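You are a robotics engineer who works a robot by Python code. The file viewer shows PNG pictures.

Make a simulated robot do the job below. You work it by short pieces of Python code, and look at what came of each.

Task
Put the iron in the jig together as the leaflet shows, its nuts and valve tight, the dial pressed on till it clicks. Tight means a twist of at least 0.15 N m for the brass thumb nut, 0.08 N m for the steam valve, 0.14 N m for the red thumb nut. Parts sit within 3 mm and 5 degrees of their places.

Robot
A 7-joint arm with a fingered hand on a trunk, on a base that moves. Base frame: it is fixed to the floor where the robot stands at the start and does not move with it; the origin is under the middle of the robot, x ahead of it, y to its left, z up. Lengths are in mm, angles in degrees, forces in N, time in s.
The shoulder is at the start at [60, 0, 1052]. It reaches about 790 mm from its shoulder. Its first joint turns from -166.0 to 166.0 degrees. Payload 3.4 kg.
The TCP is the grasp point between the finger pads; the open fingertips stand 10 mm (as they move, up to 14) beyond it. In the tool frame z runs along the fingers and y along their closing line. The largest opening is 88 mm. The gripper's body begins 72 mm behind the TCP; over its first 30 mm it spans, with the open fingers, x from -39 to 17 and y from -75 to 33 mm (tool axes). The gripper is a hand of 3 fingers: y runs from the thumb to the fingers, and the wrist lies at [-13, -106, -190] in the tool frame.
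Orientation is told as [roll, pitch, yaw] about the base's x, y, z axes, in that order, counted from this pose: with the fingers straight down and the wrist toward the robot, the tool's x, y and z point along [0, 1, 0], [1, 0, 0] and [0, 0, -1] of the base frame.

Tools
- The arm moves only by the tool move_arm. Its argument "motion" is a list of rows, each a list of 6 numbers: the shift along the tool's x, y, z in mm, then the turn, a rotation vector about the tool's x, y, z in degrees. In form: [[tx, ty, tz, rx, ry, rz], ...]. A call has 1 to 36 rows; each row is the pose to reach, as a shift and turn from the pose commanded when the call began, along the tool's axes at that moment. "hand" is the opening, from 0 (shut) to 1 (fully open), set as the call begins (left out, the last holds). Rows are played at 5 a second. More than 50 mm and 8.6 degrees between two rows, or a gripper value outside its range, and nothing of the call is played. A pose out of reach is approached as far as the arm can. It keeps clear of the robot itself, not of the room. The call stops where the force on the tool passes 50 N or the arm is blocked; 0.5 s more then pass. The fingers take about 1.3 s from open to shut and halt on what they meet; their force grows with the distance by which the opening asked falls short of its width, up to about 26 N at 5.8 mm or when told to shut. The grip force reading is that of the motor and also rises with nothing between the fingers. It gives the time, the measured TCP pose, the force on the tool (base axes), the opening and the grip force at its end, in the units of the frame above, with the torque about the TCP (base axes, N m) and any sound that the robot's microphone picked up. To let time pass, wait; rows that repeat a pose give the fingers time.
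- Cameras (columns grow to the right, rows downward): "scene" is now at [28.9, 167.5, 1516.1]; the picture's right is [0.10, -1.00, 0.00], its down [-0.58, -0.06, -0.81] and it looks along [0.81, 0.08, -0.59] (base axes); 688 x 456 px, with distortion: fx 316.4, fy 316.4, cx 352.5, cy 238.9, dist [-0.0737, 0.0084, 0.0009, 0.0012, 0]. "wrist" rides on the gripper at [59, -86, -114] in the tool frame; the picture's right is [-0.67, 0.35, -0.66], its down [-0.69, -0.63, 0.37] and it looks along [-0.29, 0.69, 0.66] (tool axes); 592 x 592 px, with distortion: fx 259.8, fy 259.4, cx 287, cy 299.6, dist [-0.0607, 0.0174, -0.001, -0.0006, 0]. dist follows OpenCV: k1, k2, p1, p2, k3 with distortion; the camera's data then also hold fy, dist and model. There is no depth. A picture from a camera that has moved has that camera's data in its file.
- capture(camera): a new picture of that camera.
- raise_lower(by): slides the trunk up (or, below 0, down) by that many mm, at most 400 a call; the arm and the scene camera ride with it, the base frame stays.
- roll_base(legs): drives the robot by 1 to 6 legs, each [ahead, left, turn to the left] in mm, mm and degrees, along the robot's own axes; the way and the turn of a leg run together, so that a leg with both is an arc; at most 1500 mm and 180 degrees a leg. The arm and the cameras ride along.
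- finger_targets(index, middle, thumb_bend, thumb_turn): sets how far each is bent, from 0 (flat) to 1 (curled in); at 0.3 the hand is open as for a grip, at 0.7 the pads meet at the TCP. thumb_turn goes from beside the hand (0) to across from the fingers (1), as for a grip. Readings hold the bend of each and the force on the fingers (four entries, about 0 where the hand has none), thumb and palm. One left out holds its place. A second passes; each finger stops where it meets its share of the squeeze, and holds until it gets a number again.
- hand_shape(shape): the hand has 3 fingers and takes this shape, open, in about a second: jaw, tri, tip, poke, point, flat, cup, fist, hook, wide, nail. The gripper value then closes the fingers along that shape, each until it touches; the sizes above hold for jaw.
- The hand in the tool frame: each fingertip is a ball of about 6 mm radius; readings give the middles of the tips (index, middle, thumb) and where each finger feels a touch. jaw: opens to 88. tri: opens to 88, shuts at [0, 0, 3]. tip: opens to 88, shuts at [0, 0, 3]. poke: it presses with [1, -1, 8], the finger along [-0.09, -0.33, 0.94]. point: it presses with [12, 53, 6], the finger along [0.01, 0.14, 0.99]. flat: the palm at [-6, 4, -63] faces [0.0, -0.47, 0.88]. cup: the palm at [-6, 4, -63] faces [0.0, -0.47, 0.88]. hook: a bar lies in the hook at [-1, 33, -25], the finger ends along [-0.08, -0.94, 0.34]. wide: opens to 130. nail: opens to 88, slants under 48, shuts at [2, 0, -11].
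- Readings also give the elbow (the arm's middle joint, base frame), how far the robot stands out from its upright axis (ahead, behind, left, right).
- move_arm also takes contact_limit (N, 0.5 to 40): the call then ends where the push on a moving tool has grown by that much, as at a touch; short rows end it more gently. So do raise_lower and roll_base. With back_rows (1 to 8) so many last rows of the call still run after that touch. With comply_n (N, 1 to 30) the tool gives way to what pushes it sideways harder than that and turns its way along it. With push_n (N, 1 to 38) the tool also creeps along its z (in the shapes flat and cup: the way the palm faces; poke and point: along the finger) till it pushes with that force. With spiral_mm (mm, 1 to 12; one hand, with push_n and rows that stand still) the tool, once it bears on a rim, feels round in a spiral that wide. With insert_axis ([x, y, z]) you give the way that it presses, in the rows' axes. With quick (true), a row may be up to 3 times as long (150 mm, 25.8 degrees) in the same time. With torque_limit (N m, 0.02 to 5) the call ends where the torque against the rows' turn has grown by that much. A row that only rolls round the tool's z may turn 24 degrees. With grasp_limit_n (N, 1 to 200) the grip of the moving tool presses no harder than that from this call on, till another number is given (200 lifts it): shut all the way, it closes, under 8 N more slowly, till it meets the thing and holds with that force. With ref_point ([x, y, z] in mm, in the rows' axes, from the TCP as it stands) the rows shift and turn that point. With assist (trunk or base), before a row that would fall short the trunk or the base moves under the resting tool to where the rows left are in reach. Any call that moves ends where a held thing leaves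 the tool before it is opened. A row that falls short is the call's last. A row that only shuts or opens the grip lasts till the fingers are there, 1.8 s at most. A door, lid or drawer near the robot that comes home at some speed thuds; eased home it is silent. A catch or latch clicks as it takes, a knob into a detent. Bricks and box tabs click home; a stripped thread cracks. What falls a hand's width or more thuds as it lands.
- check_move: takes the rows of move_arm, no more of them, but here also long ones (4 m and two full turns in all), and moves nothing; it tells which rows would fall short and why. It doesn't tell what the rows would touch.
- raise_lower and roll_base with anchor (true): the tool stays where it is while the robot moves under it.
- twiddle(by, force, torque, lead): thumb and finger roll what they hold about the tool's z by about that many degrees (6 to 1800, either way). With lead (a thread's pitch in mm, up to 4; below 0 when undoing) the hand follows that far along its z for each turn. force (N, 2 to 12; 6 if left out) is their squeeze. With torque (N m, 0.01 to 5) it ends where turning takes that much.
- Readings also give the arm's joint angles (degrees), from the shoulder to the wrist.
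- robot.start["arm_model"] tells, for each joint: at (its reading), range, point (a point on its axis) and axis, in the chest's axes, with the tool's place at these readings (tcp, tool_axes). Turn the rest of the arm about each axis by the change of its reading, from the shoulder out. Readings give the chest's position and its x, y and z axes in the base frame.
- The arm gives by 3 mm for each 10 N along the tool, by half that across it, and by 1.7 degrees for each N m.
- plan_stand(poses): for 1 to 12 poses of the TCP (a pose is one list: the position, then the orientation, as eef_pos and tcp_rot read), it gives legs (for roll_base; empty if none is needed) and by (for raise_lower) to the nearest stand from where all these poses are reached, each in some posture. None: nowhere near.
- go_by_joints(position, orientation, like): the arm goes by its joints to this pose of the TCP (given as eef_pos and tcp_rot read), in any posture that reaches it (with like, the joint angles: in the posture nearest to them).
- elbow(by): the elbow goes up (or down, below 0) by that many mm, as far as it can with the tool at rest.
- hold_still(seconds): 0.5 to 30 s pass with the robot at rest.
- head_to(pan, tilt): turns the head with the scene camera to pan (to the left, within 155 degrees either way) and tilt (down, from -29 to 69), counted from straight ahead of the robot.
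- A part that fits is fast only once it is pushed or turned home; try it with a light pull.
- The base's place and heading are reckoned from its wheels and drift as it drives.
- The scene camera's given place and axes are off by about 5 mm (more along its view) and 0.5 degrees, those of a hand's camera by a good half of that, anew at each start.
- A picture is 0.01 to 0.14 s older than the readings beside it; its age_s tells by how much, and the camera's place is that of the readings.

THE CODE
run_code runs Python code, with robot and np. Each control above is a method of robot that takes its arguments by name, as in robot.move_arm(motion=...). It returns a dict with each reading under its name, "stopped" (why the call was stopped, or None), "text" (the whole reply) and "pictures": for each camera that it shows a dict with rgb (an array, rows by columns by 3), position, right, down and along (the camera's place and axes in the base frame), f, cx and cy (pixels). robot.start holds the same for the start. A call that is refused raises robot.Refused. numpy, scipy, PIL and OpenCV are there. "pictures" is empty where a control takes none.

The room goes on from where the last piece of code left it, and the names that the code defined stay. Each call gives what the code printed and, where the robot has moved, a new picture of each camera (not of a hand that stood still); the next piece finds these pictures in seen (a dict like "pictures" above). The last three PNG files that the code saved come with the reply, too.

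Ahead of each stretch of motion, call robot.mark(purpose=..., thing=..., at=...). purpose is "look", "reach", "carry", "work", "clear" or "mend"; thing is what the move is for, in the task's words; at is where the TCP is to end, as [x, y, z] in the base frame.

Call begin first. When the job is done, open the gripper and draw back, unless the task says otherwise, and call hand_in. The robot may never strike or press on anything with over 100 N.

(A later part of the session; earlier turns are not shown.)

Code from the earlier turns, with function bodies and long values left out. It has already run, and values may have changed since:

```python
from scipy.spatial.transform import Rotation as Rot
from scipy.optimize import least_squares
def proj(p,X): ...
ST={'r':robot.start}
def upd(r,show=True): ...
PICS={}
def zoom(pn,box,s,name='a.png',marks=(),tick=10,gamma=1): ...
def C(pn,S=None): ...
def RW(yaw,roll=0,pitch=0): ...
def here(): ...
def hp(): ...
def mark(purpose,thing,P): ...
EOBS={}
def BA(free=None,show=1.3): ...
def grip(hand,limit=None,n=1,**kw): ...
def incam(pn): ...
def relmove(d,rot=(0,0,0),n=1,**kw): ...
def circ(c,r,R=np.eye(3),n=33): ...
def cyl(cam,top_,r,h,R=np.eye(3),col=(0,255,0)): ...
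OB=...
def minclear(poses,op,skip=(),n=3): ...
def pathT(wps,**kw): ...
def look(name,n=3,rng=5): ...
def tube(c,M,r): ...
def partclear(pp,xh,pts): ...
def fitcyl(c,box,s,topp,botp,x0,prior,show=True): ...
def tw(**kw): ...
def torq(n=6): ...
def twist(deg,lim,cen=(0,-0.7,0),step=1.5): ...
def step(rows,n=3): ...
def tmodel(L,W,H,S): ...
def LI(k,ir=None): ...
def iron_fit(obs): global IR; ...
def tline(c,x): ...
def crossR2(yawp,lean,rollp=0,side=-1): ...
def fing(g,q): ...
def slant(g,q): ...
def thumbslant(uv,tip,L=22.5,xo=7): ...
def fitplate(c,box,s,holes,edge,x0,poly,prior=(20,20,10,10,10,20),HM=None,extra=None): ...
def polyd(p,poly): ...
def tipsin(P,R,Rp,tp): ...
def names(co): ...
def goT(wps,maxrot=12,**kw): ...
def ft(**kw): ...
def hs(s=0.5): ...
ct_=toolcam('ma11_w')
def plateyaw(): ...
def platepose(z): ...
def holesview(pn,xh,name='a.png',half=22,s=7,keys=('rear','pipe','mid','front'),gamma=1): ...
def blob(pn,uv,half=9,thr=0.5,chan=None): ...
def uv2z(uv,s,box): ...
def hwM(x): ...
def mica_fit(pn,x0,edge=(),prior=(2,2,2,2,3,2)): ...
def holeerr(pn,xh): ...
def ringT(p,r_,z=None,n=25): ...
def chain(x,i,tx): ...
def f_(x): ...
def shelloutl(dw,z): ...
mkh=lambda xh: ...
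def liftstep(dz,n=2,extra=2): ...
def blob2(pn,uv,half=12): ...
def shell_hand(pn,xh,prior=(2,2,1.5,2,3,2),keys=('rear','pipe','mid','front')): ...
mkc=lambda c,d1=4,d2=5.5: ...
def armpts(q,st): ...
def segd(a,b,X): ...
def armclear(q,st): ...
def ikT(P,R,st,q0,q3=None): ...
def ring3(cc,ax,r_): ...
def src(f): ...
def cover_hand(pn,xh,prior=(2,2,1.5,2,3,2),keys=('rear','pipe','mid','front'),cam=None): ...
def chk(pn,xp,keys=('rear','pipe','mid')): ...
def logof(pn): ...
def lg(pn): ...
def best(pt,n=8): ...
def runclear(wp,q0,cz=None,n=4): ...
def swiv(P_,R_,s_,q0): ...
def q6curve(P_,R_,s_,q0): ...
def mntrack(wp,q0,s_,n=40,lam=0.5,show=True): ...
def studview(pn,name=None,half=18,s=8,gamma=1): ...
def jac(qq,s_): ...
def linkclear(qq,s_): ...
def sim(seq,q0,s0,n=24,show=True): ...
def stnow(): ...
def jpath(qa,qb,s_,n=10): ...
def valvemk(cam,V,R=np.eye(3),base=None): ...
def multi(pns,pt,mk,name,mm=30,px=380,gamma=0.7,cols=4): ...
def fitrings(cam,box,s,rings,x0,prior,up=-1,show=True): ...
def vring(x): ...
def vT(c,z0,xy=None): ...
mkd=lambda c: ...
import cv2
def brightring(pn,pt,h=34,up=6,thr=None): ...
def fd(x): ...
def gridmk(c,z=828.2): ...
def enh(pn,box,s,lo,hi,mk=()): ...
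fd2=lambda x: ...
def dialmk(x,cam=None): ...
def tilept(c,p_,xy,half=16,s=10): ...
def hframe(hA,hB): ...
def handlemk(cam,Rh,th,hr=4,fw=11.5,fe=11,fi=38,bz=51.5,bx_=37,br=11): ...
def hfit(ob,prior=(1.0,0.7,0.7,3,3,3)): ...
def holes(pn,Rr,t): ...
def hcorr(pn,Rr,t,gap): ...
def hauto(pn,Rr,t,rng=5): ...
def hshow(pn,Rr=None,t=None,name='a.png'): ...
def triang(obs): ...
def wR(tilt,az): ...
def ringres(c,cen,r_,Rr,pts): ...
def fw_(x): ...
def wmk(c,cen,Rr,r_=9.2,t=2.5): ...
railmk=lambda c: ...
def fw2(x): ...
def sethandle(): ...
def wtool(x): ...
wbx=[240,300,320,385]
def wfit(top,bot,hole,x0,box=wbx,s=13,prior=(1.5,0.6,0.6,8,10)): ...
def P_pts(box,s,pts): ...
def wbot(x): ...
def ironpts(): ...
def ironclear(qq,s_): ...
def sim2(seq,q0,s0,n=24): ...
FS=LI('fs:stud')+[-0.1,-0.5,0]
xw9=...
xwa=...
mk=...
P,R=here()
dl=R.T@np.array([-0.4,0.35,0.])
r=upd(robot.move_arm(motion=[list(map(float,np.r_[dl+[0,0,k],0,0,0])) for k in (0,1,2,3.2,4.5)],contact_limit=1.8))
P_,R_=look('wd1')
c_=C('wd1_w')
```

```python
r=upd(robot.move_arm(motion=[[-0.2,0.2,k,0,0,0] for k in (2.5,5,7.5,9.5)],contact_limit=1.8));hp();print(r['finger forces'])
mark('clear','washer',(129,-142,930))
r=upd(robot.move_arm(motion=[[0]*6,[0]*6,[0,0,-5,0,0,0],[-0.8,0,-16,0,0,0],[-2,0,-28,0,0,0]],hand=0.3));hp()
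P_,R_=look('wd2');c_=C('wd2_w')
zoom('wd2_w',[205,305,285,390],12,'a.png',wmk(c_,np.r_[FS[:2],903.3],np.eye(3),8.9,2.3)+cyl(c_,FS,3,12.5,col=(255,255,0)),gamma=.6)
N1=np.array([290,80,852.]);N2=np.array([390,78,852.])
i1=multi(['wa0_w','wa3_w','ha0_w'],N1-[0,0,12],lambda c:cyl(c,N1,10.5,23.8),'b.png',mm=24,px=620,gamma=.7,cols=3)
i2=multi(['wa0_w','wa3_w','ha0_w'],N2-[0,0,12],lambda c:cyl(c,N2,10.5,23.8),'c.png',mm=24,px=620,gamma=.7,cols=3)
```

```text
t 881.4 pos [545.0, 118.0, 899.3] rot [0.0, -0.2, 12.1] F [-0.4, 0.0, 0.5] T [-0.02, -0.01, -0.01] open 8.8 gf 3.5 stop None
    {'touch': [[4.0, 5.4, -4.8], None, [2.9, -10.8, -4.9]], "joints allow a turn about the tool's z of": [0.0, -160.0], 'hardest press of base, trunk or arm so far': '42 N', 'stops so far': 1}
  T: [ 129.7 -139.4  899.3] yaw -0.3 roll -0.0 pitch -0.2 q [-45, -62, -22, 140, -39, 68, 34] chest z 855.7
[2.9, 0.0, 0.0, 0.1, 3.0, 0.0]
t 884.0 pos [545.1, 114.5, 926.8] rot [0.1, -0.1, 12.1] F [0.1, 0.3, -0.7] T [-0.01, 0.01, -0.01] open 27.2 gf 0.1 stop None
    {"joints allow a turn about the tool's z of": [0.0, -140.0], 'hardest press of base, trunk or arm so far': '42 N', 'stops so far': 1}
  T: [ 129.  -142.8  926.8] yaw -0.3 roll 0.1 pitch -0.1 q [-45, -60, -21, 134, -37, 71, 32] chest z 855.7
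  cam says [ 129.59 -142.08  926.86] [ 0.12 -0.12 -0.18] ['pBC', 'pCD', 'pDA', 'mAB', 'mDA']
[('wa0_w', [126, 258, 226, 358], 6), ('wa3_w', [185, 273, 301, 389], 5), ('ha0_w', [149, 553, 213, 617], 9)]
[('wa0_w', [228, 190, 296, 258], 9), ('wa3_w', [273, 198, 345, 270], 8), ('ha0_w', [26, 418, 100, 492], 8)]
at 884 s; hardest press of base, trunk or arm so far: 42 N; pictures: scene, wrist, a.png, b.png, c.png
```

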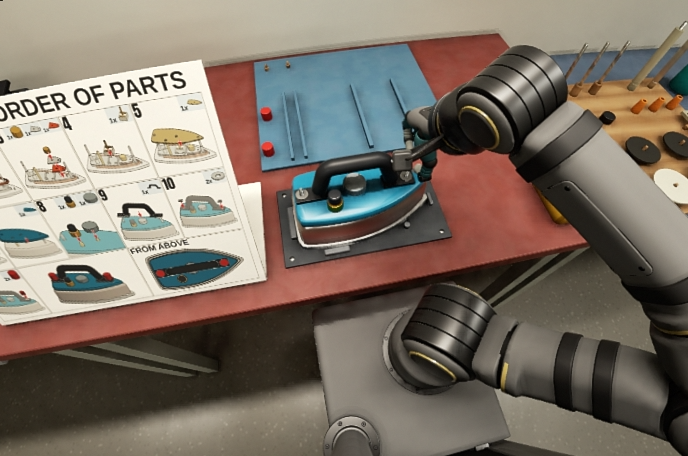

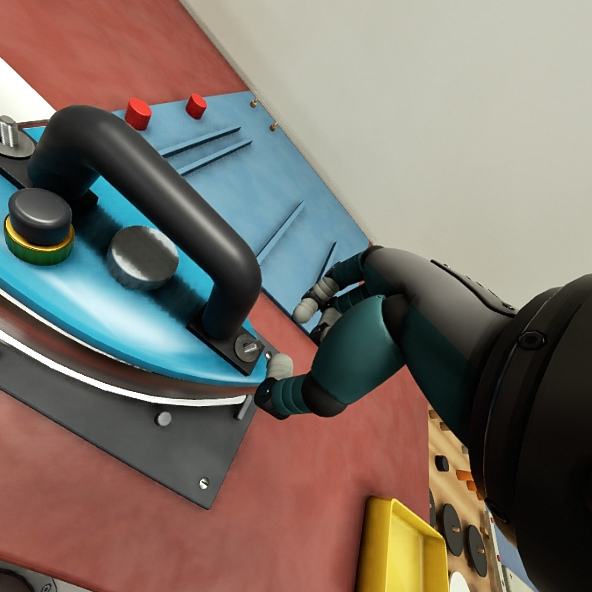

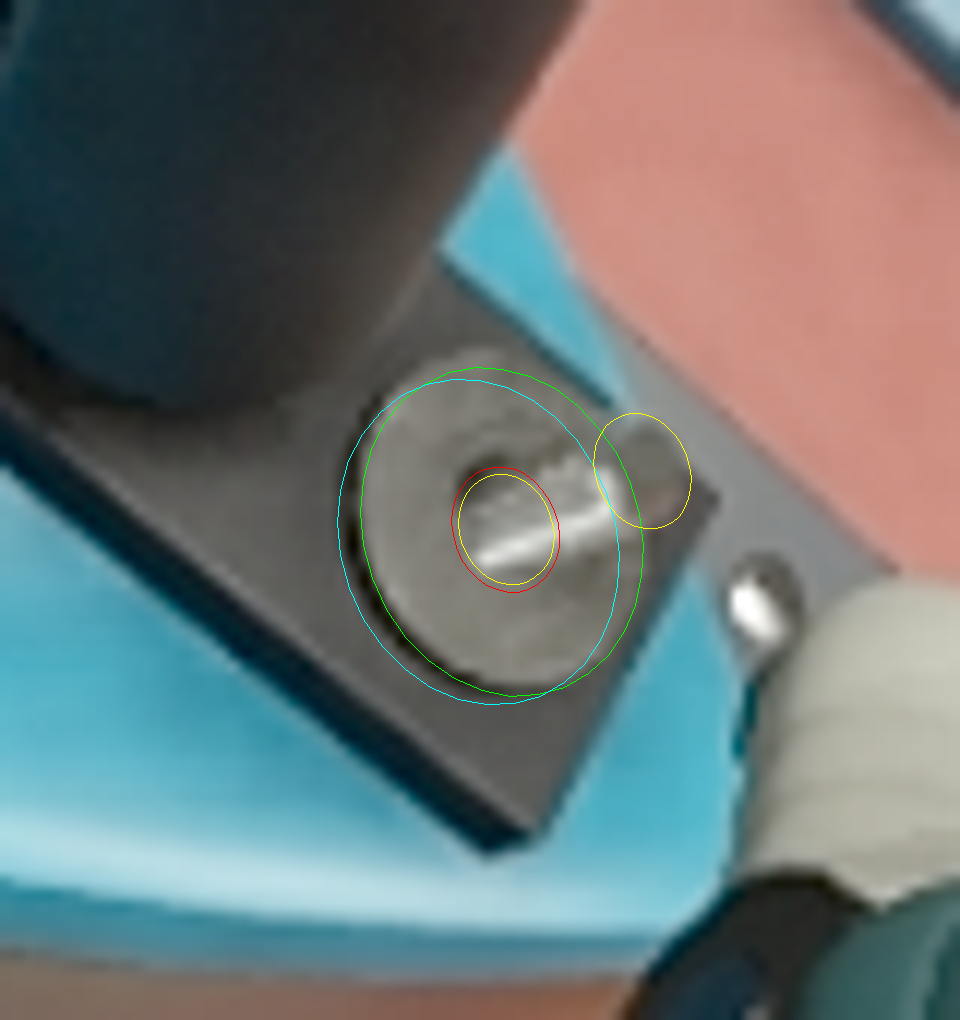

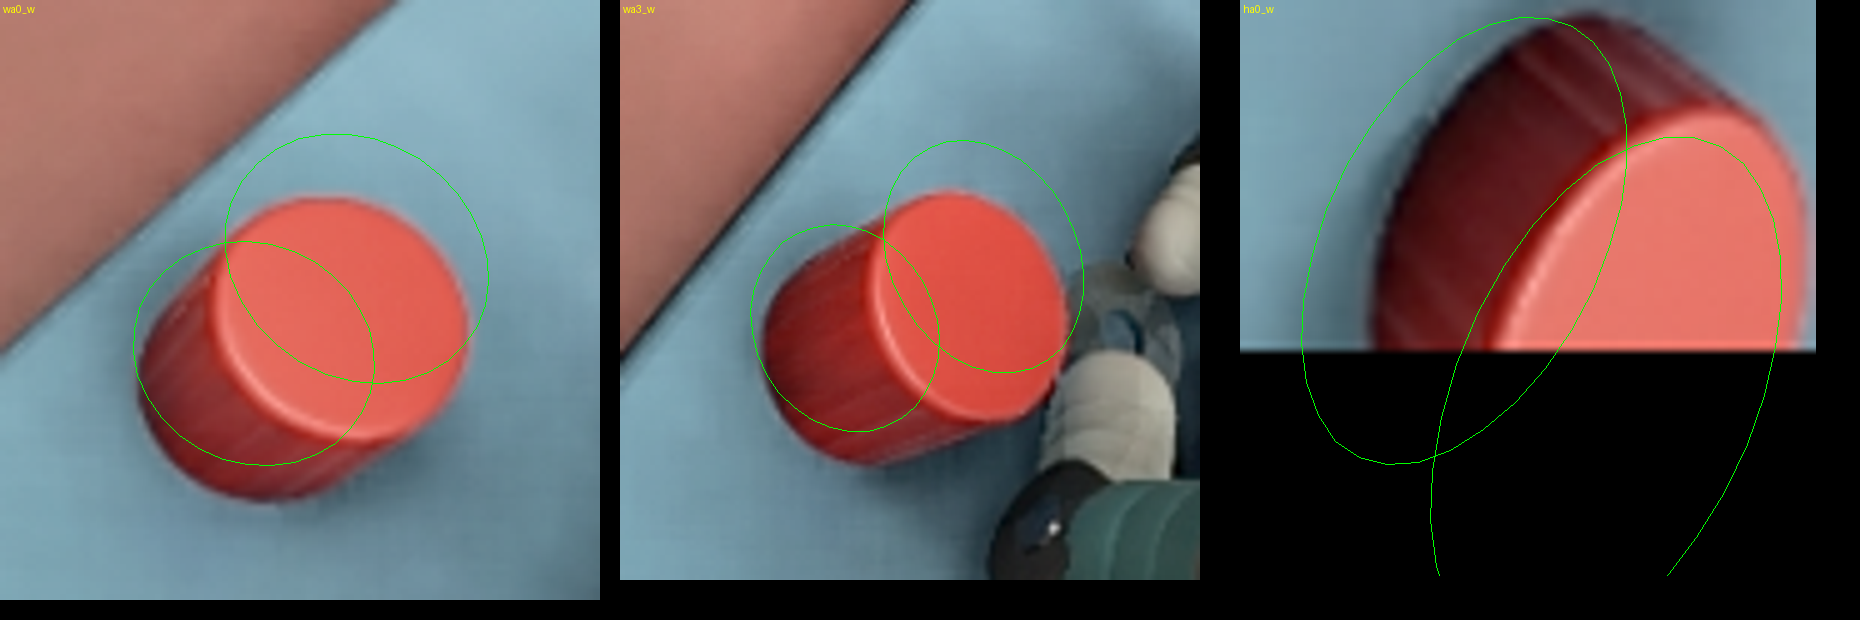

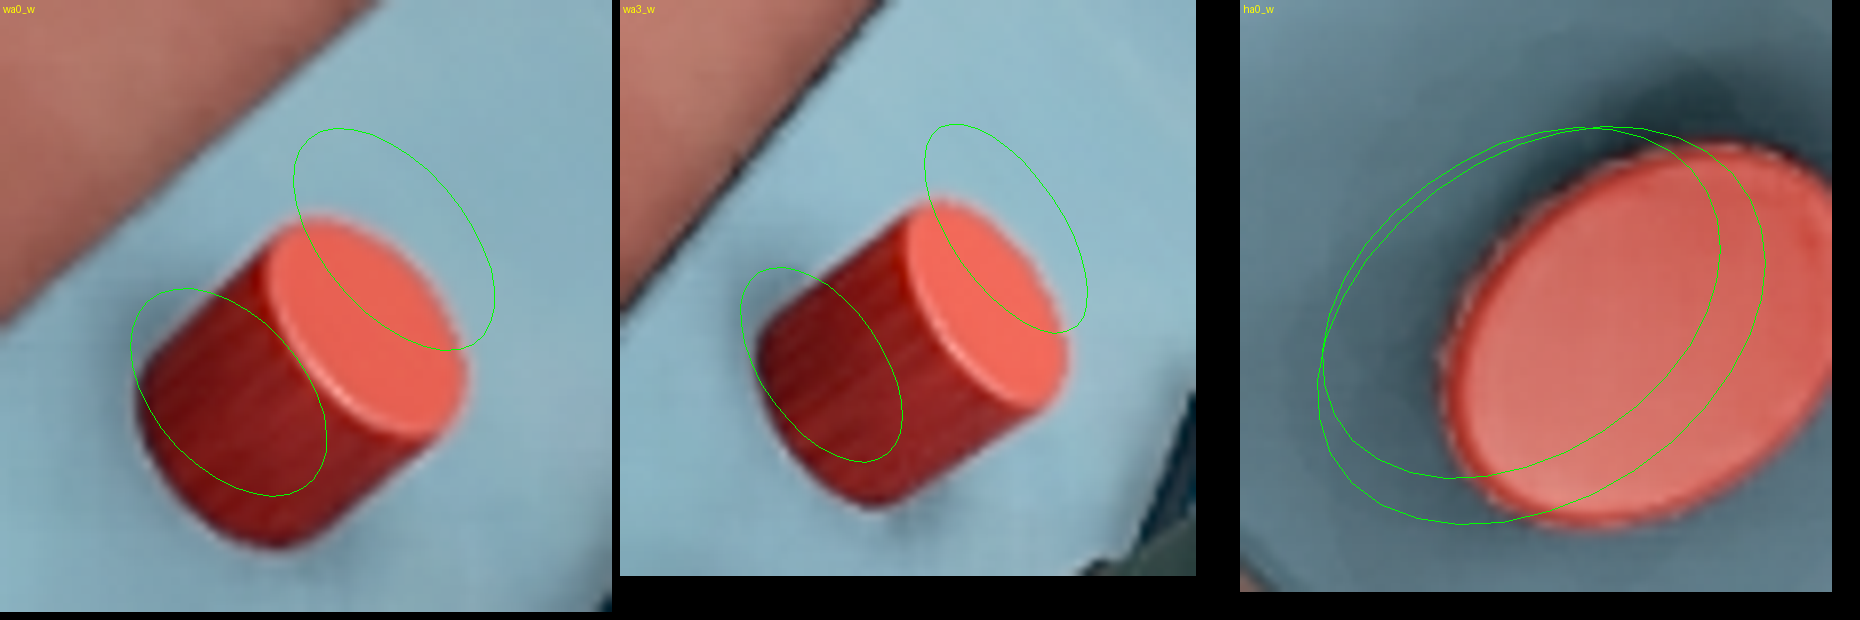

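```python
from scipy.spatial import ConvexHull
def redcontour(pn,uv,h=45,up=4,step=8,thr=0.5):
    x0,y0=max(0,int(uv[0])-h),max(0,int(uv[1])-h);a=PICS[pn]['rgb'][y0:y0+2*h,x0:x0+2*h].astype('f4');a=cv2.resize(a,None,fx=up,fy=up,interpolation=cv2.INTER_CUBIC)
    f=a[...,0]/(a.sum(2)+12);mk_=(f>thr).astype('u1');n,lab=cv2.connectedComponents(mk_)
    l=lab[int((uv[1]-y0)*up),int((uv[0]-x0)*up)];assert l>0
    cs=max(cv2.findContours((lab==l).astype('u1'),cv2.RETR_EXTERNAL,cv2.CHAIN_APPROX_NONE)[0],key=len)[:,0,:]
    cs=cs[(cs[:,0]>1)&(cs[:,1]>1)&(cs[:,0]<a.shape[1]-2)&(cs[:,1]<a.shape[0]-2)][::step]
    return (cs+.5)/up-.5+[x0,y0]
def silres(c,bot,Rr,r_,h_,pts,up=1):
    q=np.vstack([proj(c,circ(bot,r_,Rr,73)),proj(c,circ(bot+up*h_*Rr[:,2],r_,Rr,73))]);eq=ConvexHull(q).equations
    return (pts@eq[:,:2].T+eq[:,2]).max(1)
NUT={}
for nm,n0,pns in (('n1',[286.5,78.7],['wa0_w','wa1_w','wa4_w','ha0_w']),('n2',[384,76],['wa0_w','wa3_w','wa4_w','ha0_w','ha2_w'])):
    ob=[(C(pn),redcontour(pn,np.minimum(proj(C(pn),np.r_[n0,840])[0],585),thr=.42)) for pn in pns]
    so_=least_squares(lambda x:np.concatenate([silres(c,np.r_[x[:2],828.2],np.eye(3),x[2],x[3],p) for c,p in ob]),[*n0,10.5,21],loss='soft_l1',f_scale=.4,diff_step=1e-5);print(nm,so_.x.round(2),np.std(so_.fun));NUT[nm]=so_.x
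multi(['wa0_w','wa3_w','ha0_w'],np.r_[NUT['n1'][:2],840],lambda c:cyl(c,np.r_[NUT['n1'][:2],828.2+NUT['n1'][3]],*NUT['n1'][2:]),'b.png',mm=24,px=620,gamma=.7,cols=3)
multi(['wa0_w','wa3_w','ha0_w'],np.r_[NUT['n2'][:2],840],lambda c:cyl(c,np.r_[NUT['n2'][:2],828.2+NUT['n2'][3]],*NUT['n2'][2:]),'c.png',mm=24,px=620,gamma=.7,cols=3)
zoom('lf9_s',[0,0,688,456],2,'a.png')
```

```text
n1 [287.48  77.68  10.18  20.06] 0.7707479818750981
n2 [384.65  74.68  10.53  19.9 ] 0.6970220464727341
[('wa0_w', [126, 264, 228, 366], 6), ('wa3_w', [186, 280, 302, 396], 5), ('ha0_w', [156, 552, 218, 614], 10)]
[('wa0_w', [227, 196, 297, 266], 8), ('wa3_w', [272, 204, 346, 278], 8), ('ha0_w', [40, 420, 114, 494], 8)]
at 884 s; hardest press of base, trunk or arm so far: 42 N; pictures: b.png, c.png, a.png
```

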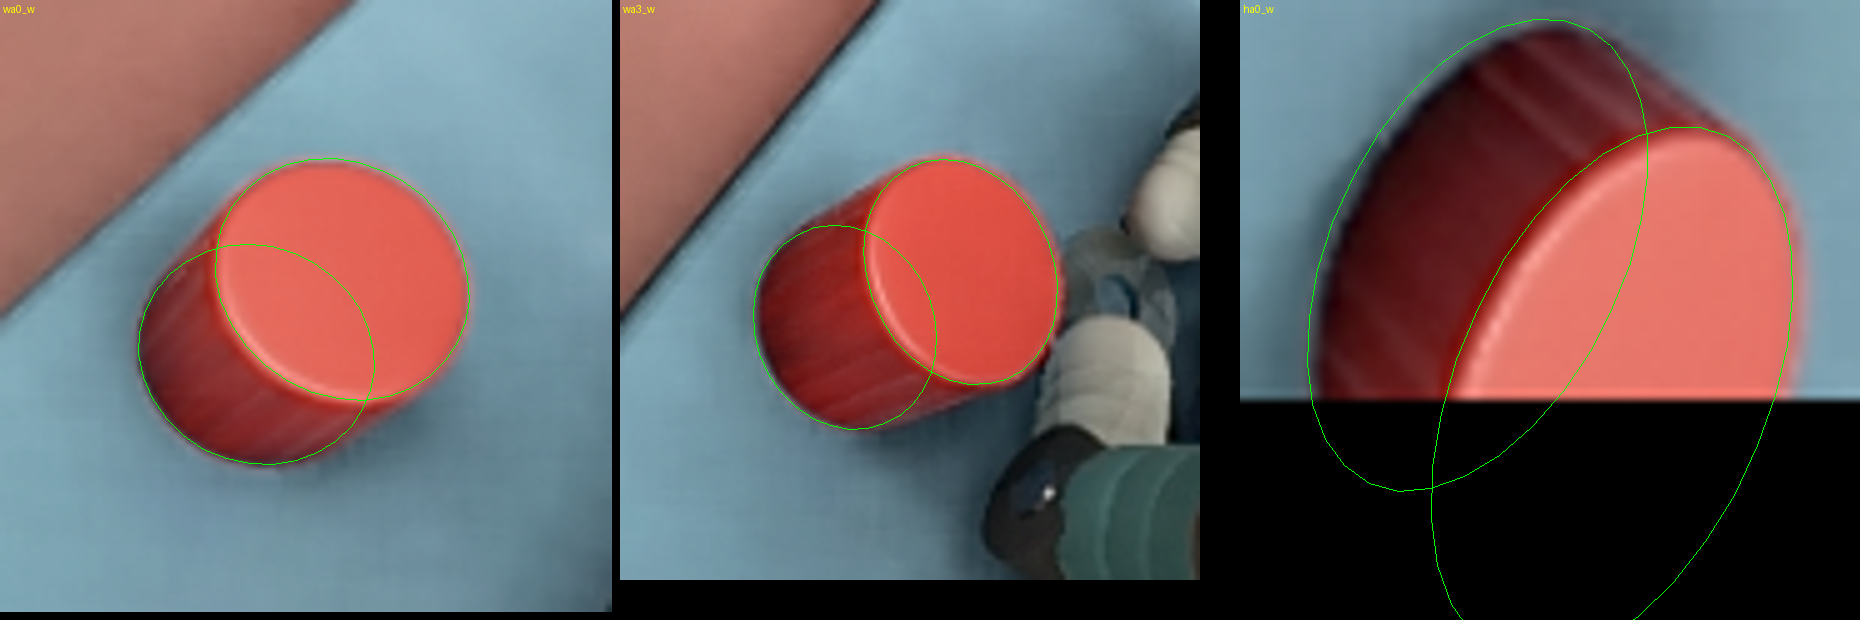

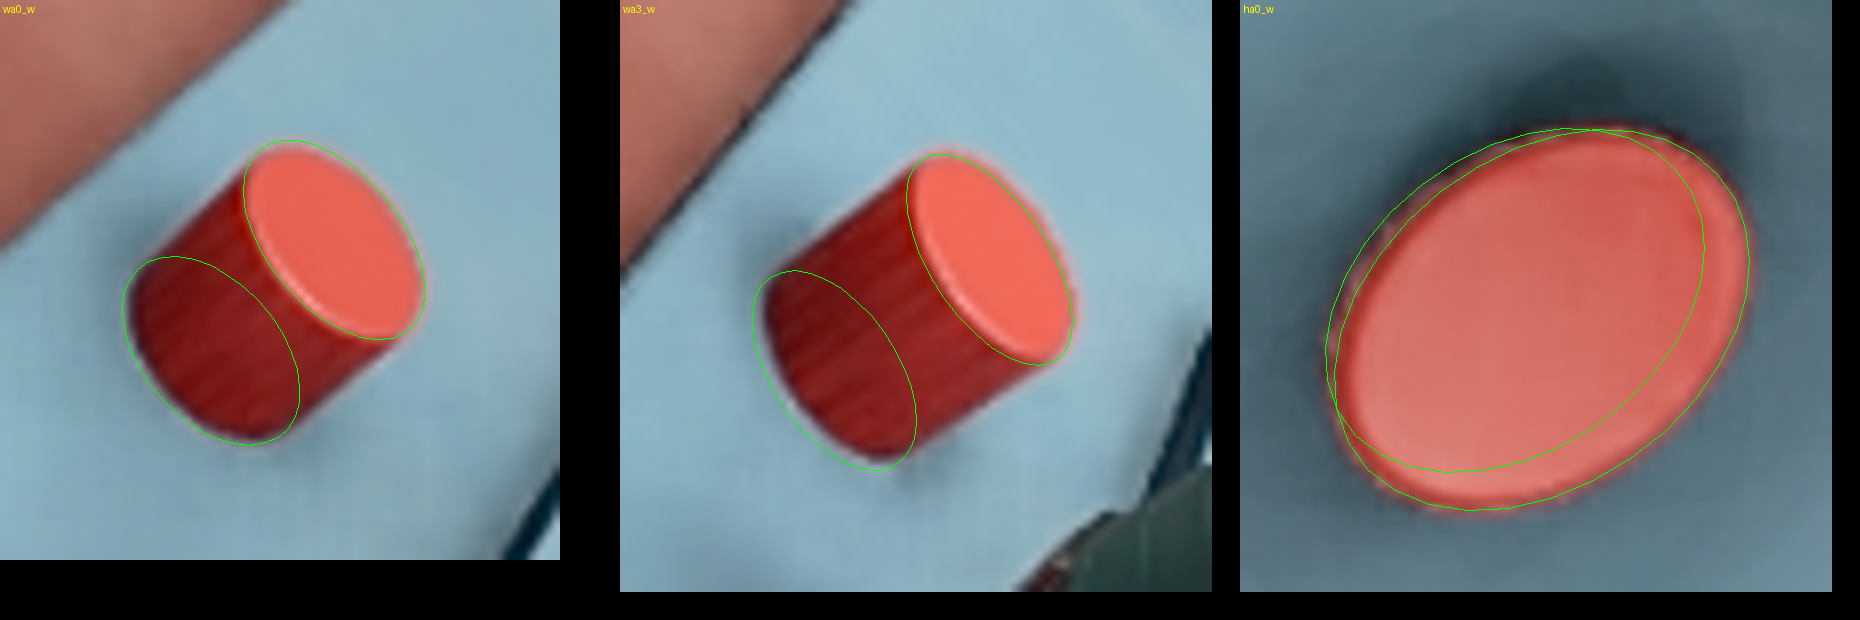

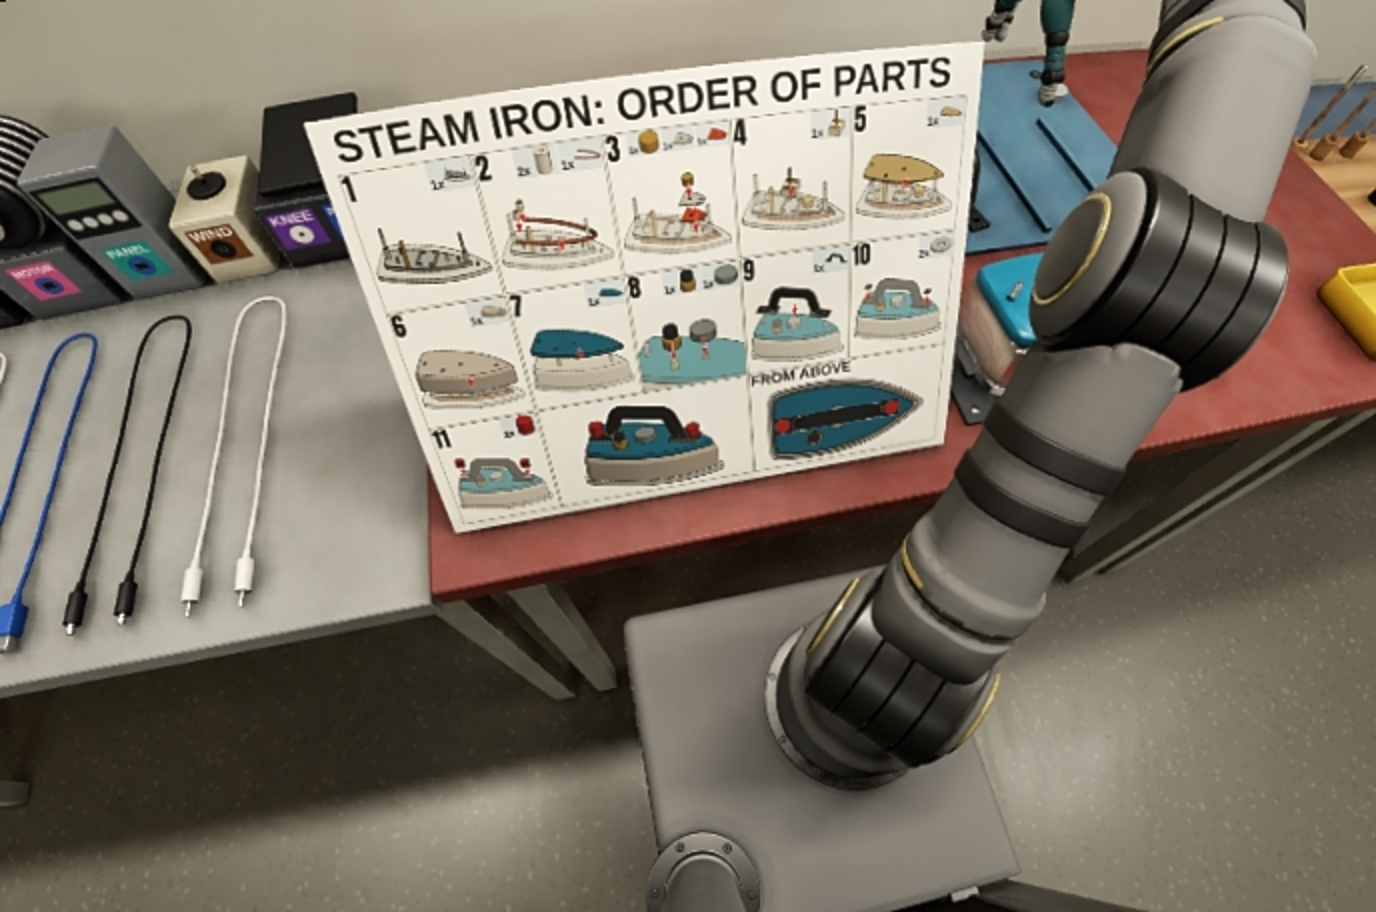

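```python
N1=np.array([287.5,77.6,828.2]);N2=np.array([384.8,74.7,828.2]);OB['red1']=('c',N1[:2],10.3,848);OB['red2']=('c',N2[:2],10.3,848)
q_=np.array(ST['r']['joint angles']);s_=stnow()
seq=[((170,-150,935),RW(2,0,0)),((255,-110,930),RW(15,0,0)),((292,20,885),RW(33,0,0)),((289,78,868),RW(35,0,0))]
back=[((289,78,844),RW(35,0,0)),((289,72,868),None),((260,30,910),RW(32,0,0)),((190,22,945),RW(24,0,0)),((140,26,948),RW(12,0,0)),((126,24,936),RW(10,0,0)),((126,24,918),None)]
qq=sim2(seq+back,q_,s_)
print(minclear(pathT(seq,v=30,blend=.6),30,skip=('ls','pipe','shaft'),n=4))
Rl_=None
for p_,R_ in back:
    Rl_=R_ if R_ is not None else Rl_;print(p_,minclear([(np.array(p_,float),Rl_)],22,skip=('rs','rs2','ls','pipe','shaft','red1')))
```

```text
[ 170. -150.  935.] yaw 2 [-163. -133.    0.  856.] q [-50 -52 -29 127 -39  67  27] elbow [-210. -289. 1038.] leaf,table,iron [181.  41. 130.] lim 13 err 0.0
[ 255. -110.  930.] yaw 15 [-163. -133.    0.  856.] q [-69 -37 -48 114 -35  56  14] elbow [-128. -274. 1077.] leaf,table,iron [148.  41. 115.] lim 20 err 0.0
[292.  20. 885.] yaw 33 [-163. -133.    0.  856.] q [-102  -23  -72  109  -25   43    4] elbow [ -51. -218. 1099.] leaf,table,iron [61. 41. 84.] lim 33 err 0.0
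[289.  78. 868.] yaw 35 [-163. -133.    0.  856.] q [-119  -17  -85  107  -21   38    6] elbow [ -37. -180. 1106.] leaf,table,iron [26. 41. 73.] lim 38 err 0.0
[289.  78. 844.] yaw 35 [-163. -133.    0.  856.] q [-123  -17  -90  110  -22   34    7] elbow [ -33. -177. 1105.] leaf,table,iron [28. 41. 55.] lim 37 err 0.0
[289.  72. 868.] yaw 35 [-163. -133.    0.  856.] q [-117  -17  -83  108  -21   38    6] elbow [ -38. -184. 1106.] leaf,table,iron [29. 41. 57.] lim 37 err 0.0
[260.  30. 910.] yaw 32 [-163. -133.    0.  856.] q [-92 -26 -57 111 -29  48  11] elbow [ -69. -230. 1098.] leaf,table,iron [25. 41. 73.] lim 36 err 0.0
[190.  22. 945.] yaw 24 [-163. -133.    0.  856.] q [-78 -35 -32 117 -35  60  30] elbow [-110. -260. 1086.] leaf,table,iron [38. 41. 93.] lim 30 err 0.0
[140.  26. 948.] yaw 12 [-163. -133.    0.  856.] q [-71 -37 -17 122 -38  68  49] elbow [-134. -262. 1083.] leaf,table,iron [ 52.  41. 122.] lim 25 err 0.0
[126.  24. 936.] yaw 10 [-163. -133.    0.  856.] q [-70 -39 -14 126 -38  69  54] elbow [-141. -268. 1078.] leaf,table,iron [ 52.  41. 130.] lim 21 err 0.0
[126.  24. 918.] yaw 10 [-163. -133.    0.  856.] q [-70 -40 -14 130 -39  66  55] elbow [-143. -269. 1077.] leaf,table,iron [ 54.  41. 121.] lim 17 err 0.0
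[('fs', 8.8), ('red1', 13.5), ('h2', 25.6), ('handle', 35.3)]
(289, 78, 844) [('red2', 49.6), ('handle', 62.2), ('h3', 62.2)]
(289, 72, 868) [('red2', 60.1), ('handle', 75.2), ('h3', 75.2)]
(260, 30, 910) [('handle', 61.1), ('h3', 61.1), ('valve', 96.5)]
(190, 22, 945) [('handle', 30.5), ('h3', 30.5), ('valve', 61.8)]
(140, 26, 948) [('h3', 18.3), ('handle', 21.3), ('valve', 36.3)]
(126, 24, 936) [('h3', 16.2), ('handle', 25.1), ('valve', 25.8)]
(126, 24, 918) [('h3', 11.1), ('valve', 20.6), ('handle', 21.3)]
at 884 s; hardest press of base, trunk or arm so far: 42 N; pictures: none, as the robot has not moved
```

```python
mark('reach','red thumb nut',(289,78,868))
r=goT(seq,maxrot=40,v=32,blend=.6,extra=1)
r=upd(robot.hand_shape(shape='tip'),False);print(r['fingertips'])
P_,R_=look('na0');c_=C('na0_w')
def nutT(pn,n0,z0=828.2,r_=10.35,h_=19.8,thr=.42,keep=None):
    c=C(pn);pts=redcontour(pn,proj(c,np.r_[n0[:2],z0+h_-3])[0],thr=thr,step=6)
    f=lambda x:silres(c,np.r_[x[:2],z0],np.eye(3),r_,h_,pts)
    so=least_squares(f,n0[:2],loss='cauchy',f_scale=.4,diff_step=1e-5);print('nut',so.x.round(2),'med res',np.median(np.abs(so.fun)).round(2));return np.r_[so.x,z0]
N1b=nutT('na0_w',N1)
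nbox=[215,300,315,400]
zoom('na0_w',nbox,10,'a.png',cyl(c_,N1b+[0,0,19.8],10.35,19.8),gamma=.8)
```

```text
t 887.0 pos [655.3, 365.1, 869.7] rot [-0.1, -0.3, 47.4] F [0.5, 0.1, -0.5] T [0.0, -0.02, -0.02] open 27.2 gf 0.1 stop None
    {"joints allow a turn about the tool's z of": [130.0, -100.0], 'hardest press of base, trunk or arm so far': '42 N', 'stops so far': 1}
  T: [290.3  78.4 869.7] yaw 35.0 roll -0.1 pitch -0.3 q [-119, -15, -85, 107, -20, 38, 6] chest z 855.9
[[0.8, 47.3, 2.5], [-6.5, -3.3, -40.0], [0.9, -48.2, 2.0]]
  cam says [290.66  81.03 868.7 ] [-0.05 -0.28 35.01] ['pBC', 'mAB', 'mCD', 'mDA']
nut [287.93  77.5 ] med res 0.29
at 888 s; hardest press of base, trunk or arm so far: 42 N; pictures: scene, wrist, a.png
```

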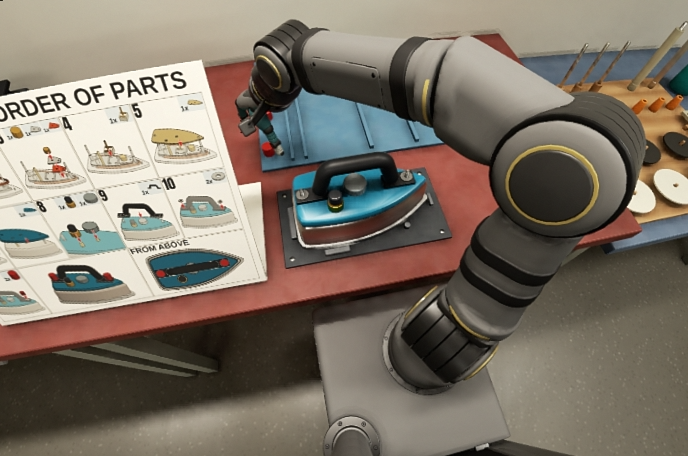

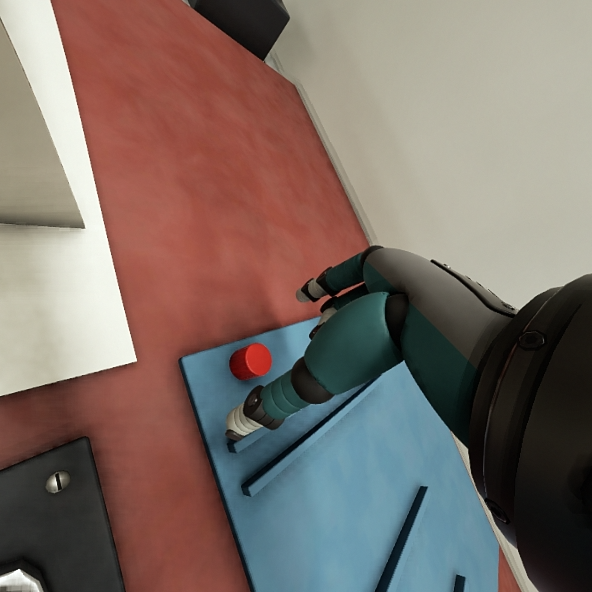

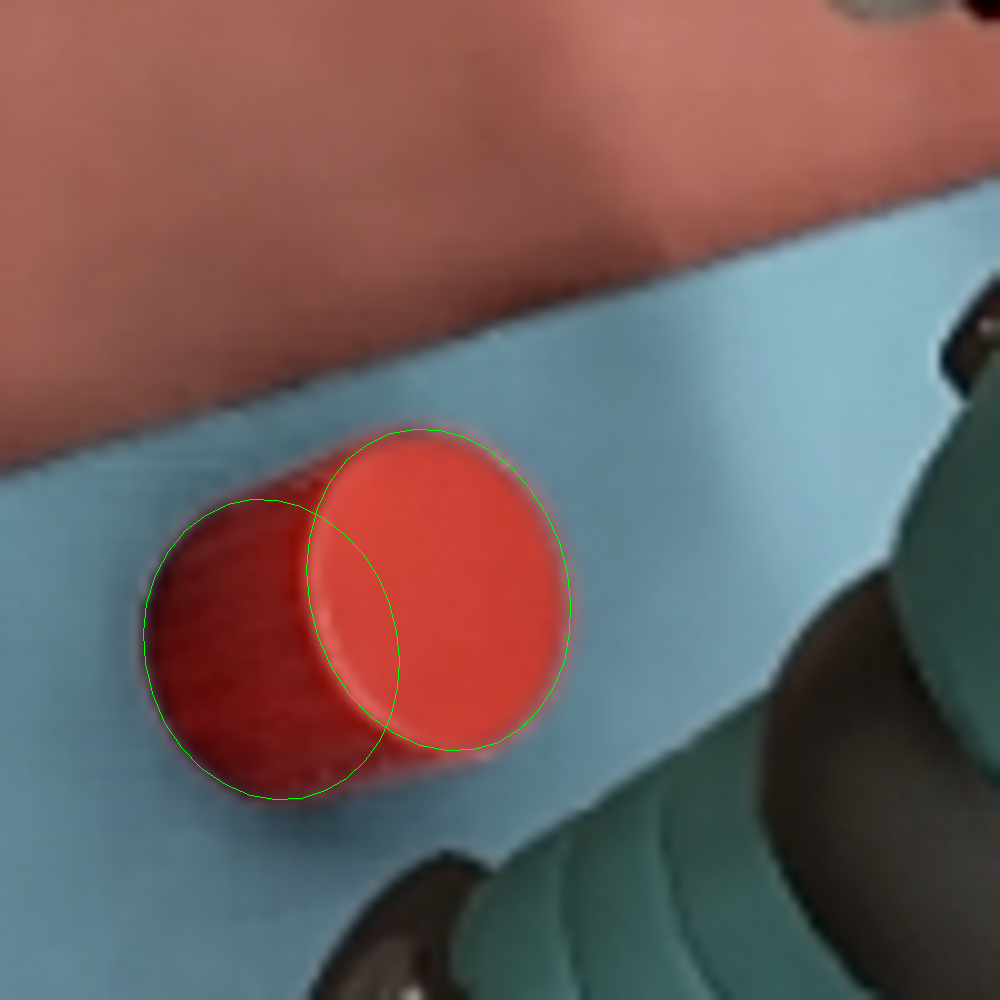

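```python
Rg=RW(35,0,0);Pg=N1b-Rg@np.array([0.0,-1.5,0]);Pg[2]=843.6
P,R=here();Pc_,Rc_=incam('na0_w');off=P-Pc_
mark('reach','red thumb nut',Pg)
r=goT([(Pg+off+[0,0,16],Rg),(Pg+off,Rg)],v=6,hand=0.38,extra=1,grasp_limit_n=200);print(r['fingertips'],r['finger forces'])
P_,R_=look('na1');c_=C('na1_w');print('nut in tool',R_.T@(N1b-P_))
zoom('na1_w',[235,300,325,390],11,'a.png',cyl(c_,N1b+[0,0,19.8],10.35,19.8),gamma=.8)
```

```text
t 889.7 pos [655.7, 362.2, 842.7] rot [0.3, 0.1, 47.4] F [0.4, 0.9, 0.1] T [-0.02, 0.01, -0.01] open 33.7 gf 0.0 stop None
    {"joints allow a turn about the tool's z of": [140.0, -100.0], 'hardest press of base, trunk or arm so far': '42 N', 'stops so far': 1}
  T: [290.1  75.5 842.7] yaw 35.0 roll 0.3 pitch 0.1 q [-121, -16, -88, 111, -20, 34, 6] chest z 855.9
[[1.0, 21.7, 3.4], [-7.1, -2.4, -39.4], [-0.1, -23.6, 3.1]] [0.0, 0.1, 0.1, 0.0, 0.0, 0.0]
  cam says [288.97  77.19 842.89] [ 0.23  0.08 34.97] ['mAB', 'mDA']
nut in tool [ 0.79 -0.65 14.69]
at 890 s; hardest press of base, trunk or arm so far: 42 N; pictures: scene, wrist, a.png
```

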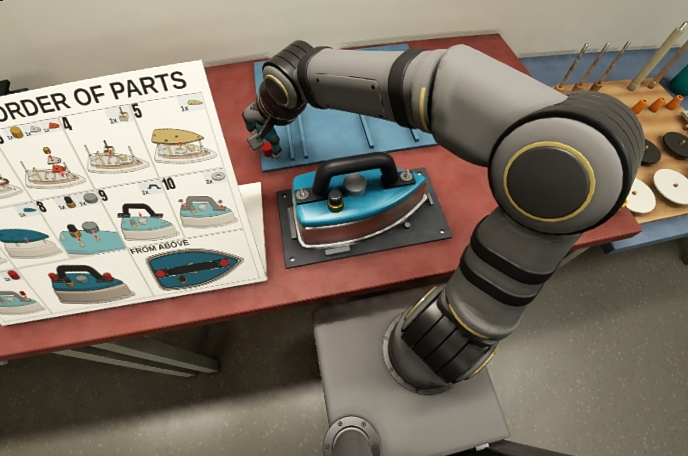

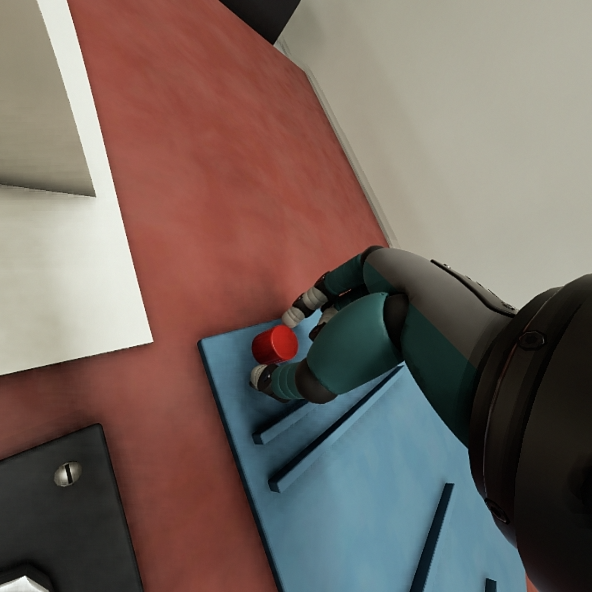

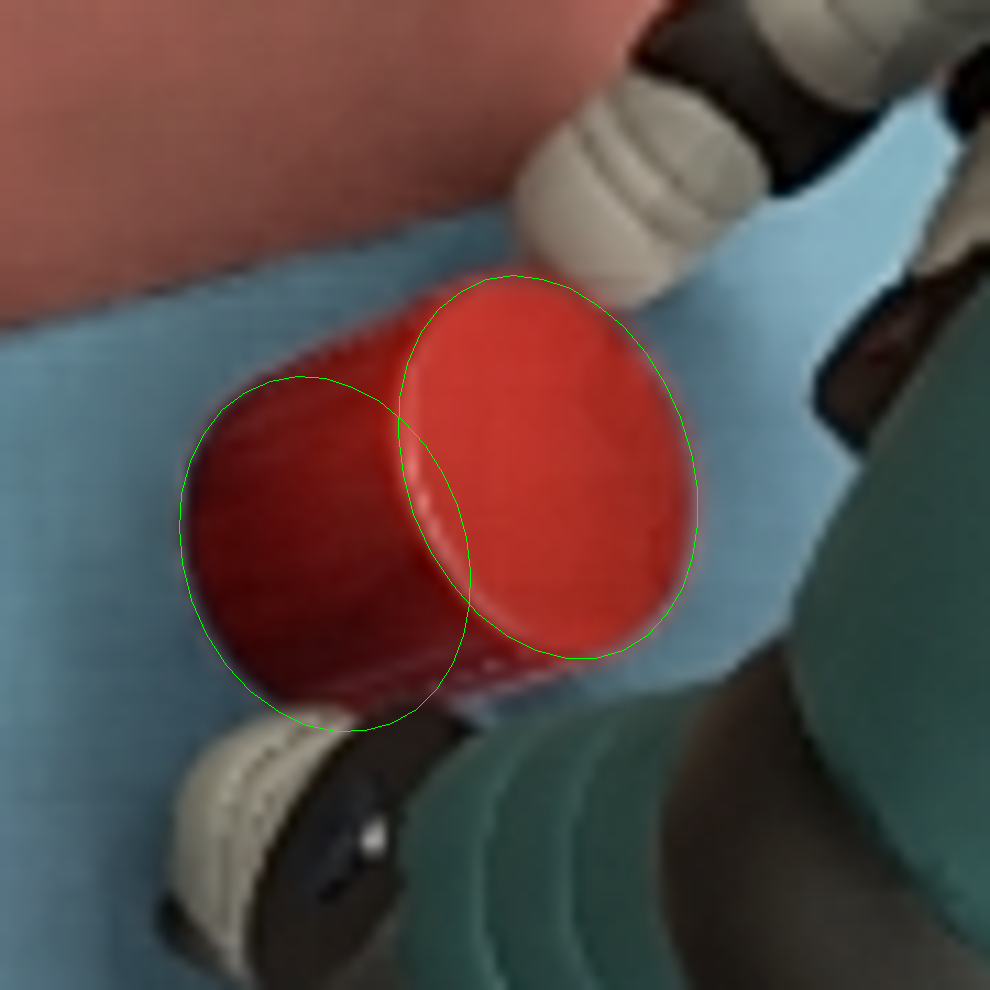

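```python
r=grip(0,limit=8,n=3);print(r.get('touch'))
r=hs(0.5);print(r.get('touch'))
assert r['finger forces'][0]>3 and r['finger forces'][4]>3
mark('carry','red thumb nut',(126,24,925))
r=relmove([0,0,14],n=3,extra=1);print(r['fingertips'],r['finger forces'],r.get('touch'))
P_,R_=look('na2')
def nutfit(pn,x0,prior=(2,0.8,1.5,8,8),thr=.42,box=[235,300,325,390],name='a.png',extra=()):
    x0=np.array(x0,float);pts=redcontour(pn,proj(ct_,x0[:3]+[0,0,-17])[0],h=34,thr=thr,step=5)
    geo=lambda x:Rot.from_rotvec([x[3],x[4],0],degrees=True).as_matrix()
    def f(x,pts): return np.r_[silres(ct_,x[:3],geo(x),10.35,19.6,pts,up=-1)/.35,(x-x0)/np.array(prior)]
    x=x0;use=pts
    for it in range(3):
        so=least_squares(f,x,args=(use,),loss='cauchy',diff_step=None);x=so.x;e=f(x,pts)[:-5]*.35;use=pts[np.abs(e)<(1.5,0.9,0.9)[it]]
    print('nut in hand',x.round(2),'n',len(use),'/',len(pts),'sd',np.sqrt(np.diag(np.linalg.inv(so.jac.T@so.jac))).round(2))
    Rr=geo(x);mk=[(proj(ct_,circ(x[:3],10.35,Rr)),(0,255,0),'l'),(proj(ct_,circ(x[:3]-19.6*Rr[:,2],10.35,Rr)),(0,255,0),'l'),(use,(255,255,0))]+list(extra)
    zoom(pn,box,11,name,mk,gamma=.7);return x
xn=nutfit('na2_w',[0.8,-1.5,14.5,0,0])
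```

```text
t 891.3 pos [655.2, 362.6, 842.4] rot [0.3, 0.1, 47.4] F [0.4, 0.3, 0.2] T [0.0, 0.03, 0.01] open 12.6 gf 7.8 stop None
    {'mean force': [0.21, -0.11, 0.0], 'touch': [[0.7, 7.3, 4.0], None, [-0.3, -11.1, 2.0]], "joints allow a turn about the tool's z of": [140.0, -100.0], 'hardest press of base, trunk or arm so far': '42 N', 'stops so far': 1}
  tips [[1.5, 11.9, 3.9], [-6.8, -3.2, -43.9], [0.1, -14.8, 2.0]] ff [7.3, 0.0, 0.0, 0.0, 7.5, 0.1]
[[0.7, 7.3, 4.0], None, [-0.3, -11.1, 2.0]]
t 891.8 pos [655.2, 362.7, 842.4] rot [0.3, 0.1, 47.4] F [-0.6, 0.5, -0.3] T [-0.02, -0.01, 0.01] open 12.5 gf 7.5 stop None
    {'mean force': [0.19, 0.08, 0.05], 'touch': [[1.3, 8.0, 4.0], None, [-0.5, -10.7, 1.2]], 'hardest press of base, trunk or arm so far': '42 N', 'stops so far': 1}
   [[0.3, 11.1, 4.4], [-7.1, -2.4, -48.4], [0.1, -14.8, 2.0]] [0.63, 0.99, 0.62, 1.0] [7.7, 0.0, 0.0, 0.0, 7.7, 0.1]
[[1.3, 8.0, 4.0], None, [-0.5, -10.7, 1.2]]
t 893.3 pos [655.1, 363.5, 856.6] rot [0.3, 0.1, 47.4] F [0.3, -0.1, -0.7] T [0.03, 0.01, 0.02] open 12.5 gf 8.2 stop None
    {'touch': [[0.8, 8.3, 3.7], None, [0.7, -10.9, 1.4]], "joints allow a turn about the tool's z of": [140.0, -100.0], 'hardest press of base, trunk or arm so far': '42 N', 'stops so far': 1}
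  T: [289.8  76.9 856.6] yaw 35.0 roll 0.3 pitch 0.1 q [-119, -16, -86, 109, -19, 36, 6] chest z 855.9
[[0.3, 11.1, 4.4], [-7.1, -2.5, -48.8], [0.1, -14.8, 2.0]] [7.8, 0.1, 0.1, 0.0, 7.8, 0.0] [[0.8, 8.3, 3.7], None, [0.7, -10.9, 1.4]]
  cam says [288.85  77.29 857.22] [ 0.28  0.11 34.97] ['pBC', 'mAB', 'mCD', 'mDA']
nut in hand [-0.93 -0.16 15.88  0.37 -1.79] n 68 / 101 sd [0.2  0.34 0.58 2.04 1.18]
at 893 s; hardest press of base, trunk or arm so far: 42 N; pictures: scene, wrist, a.png
```

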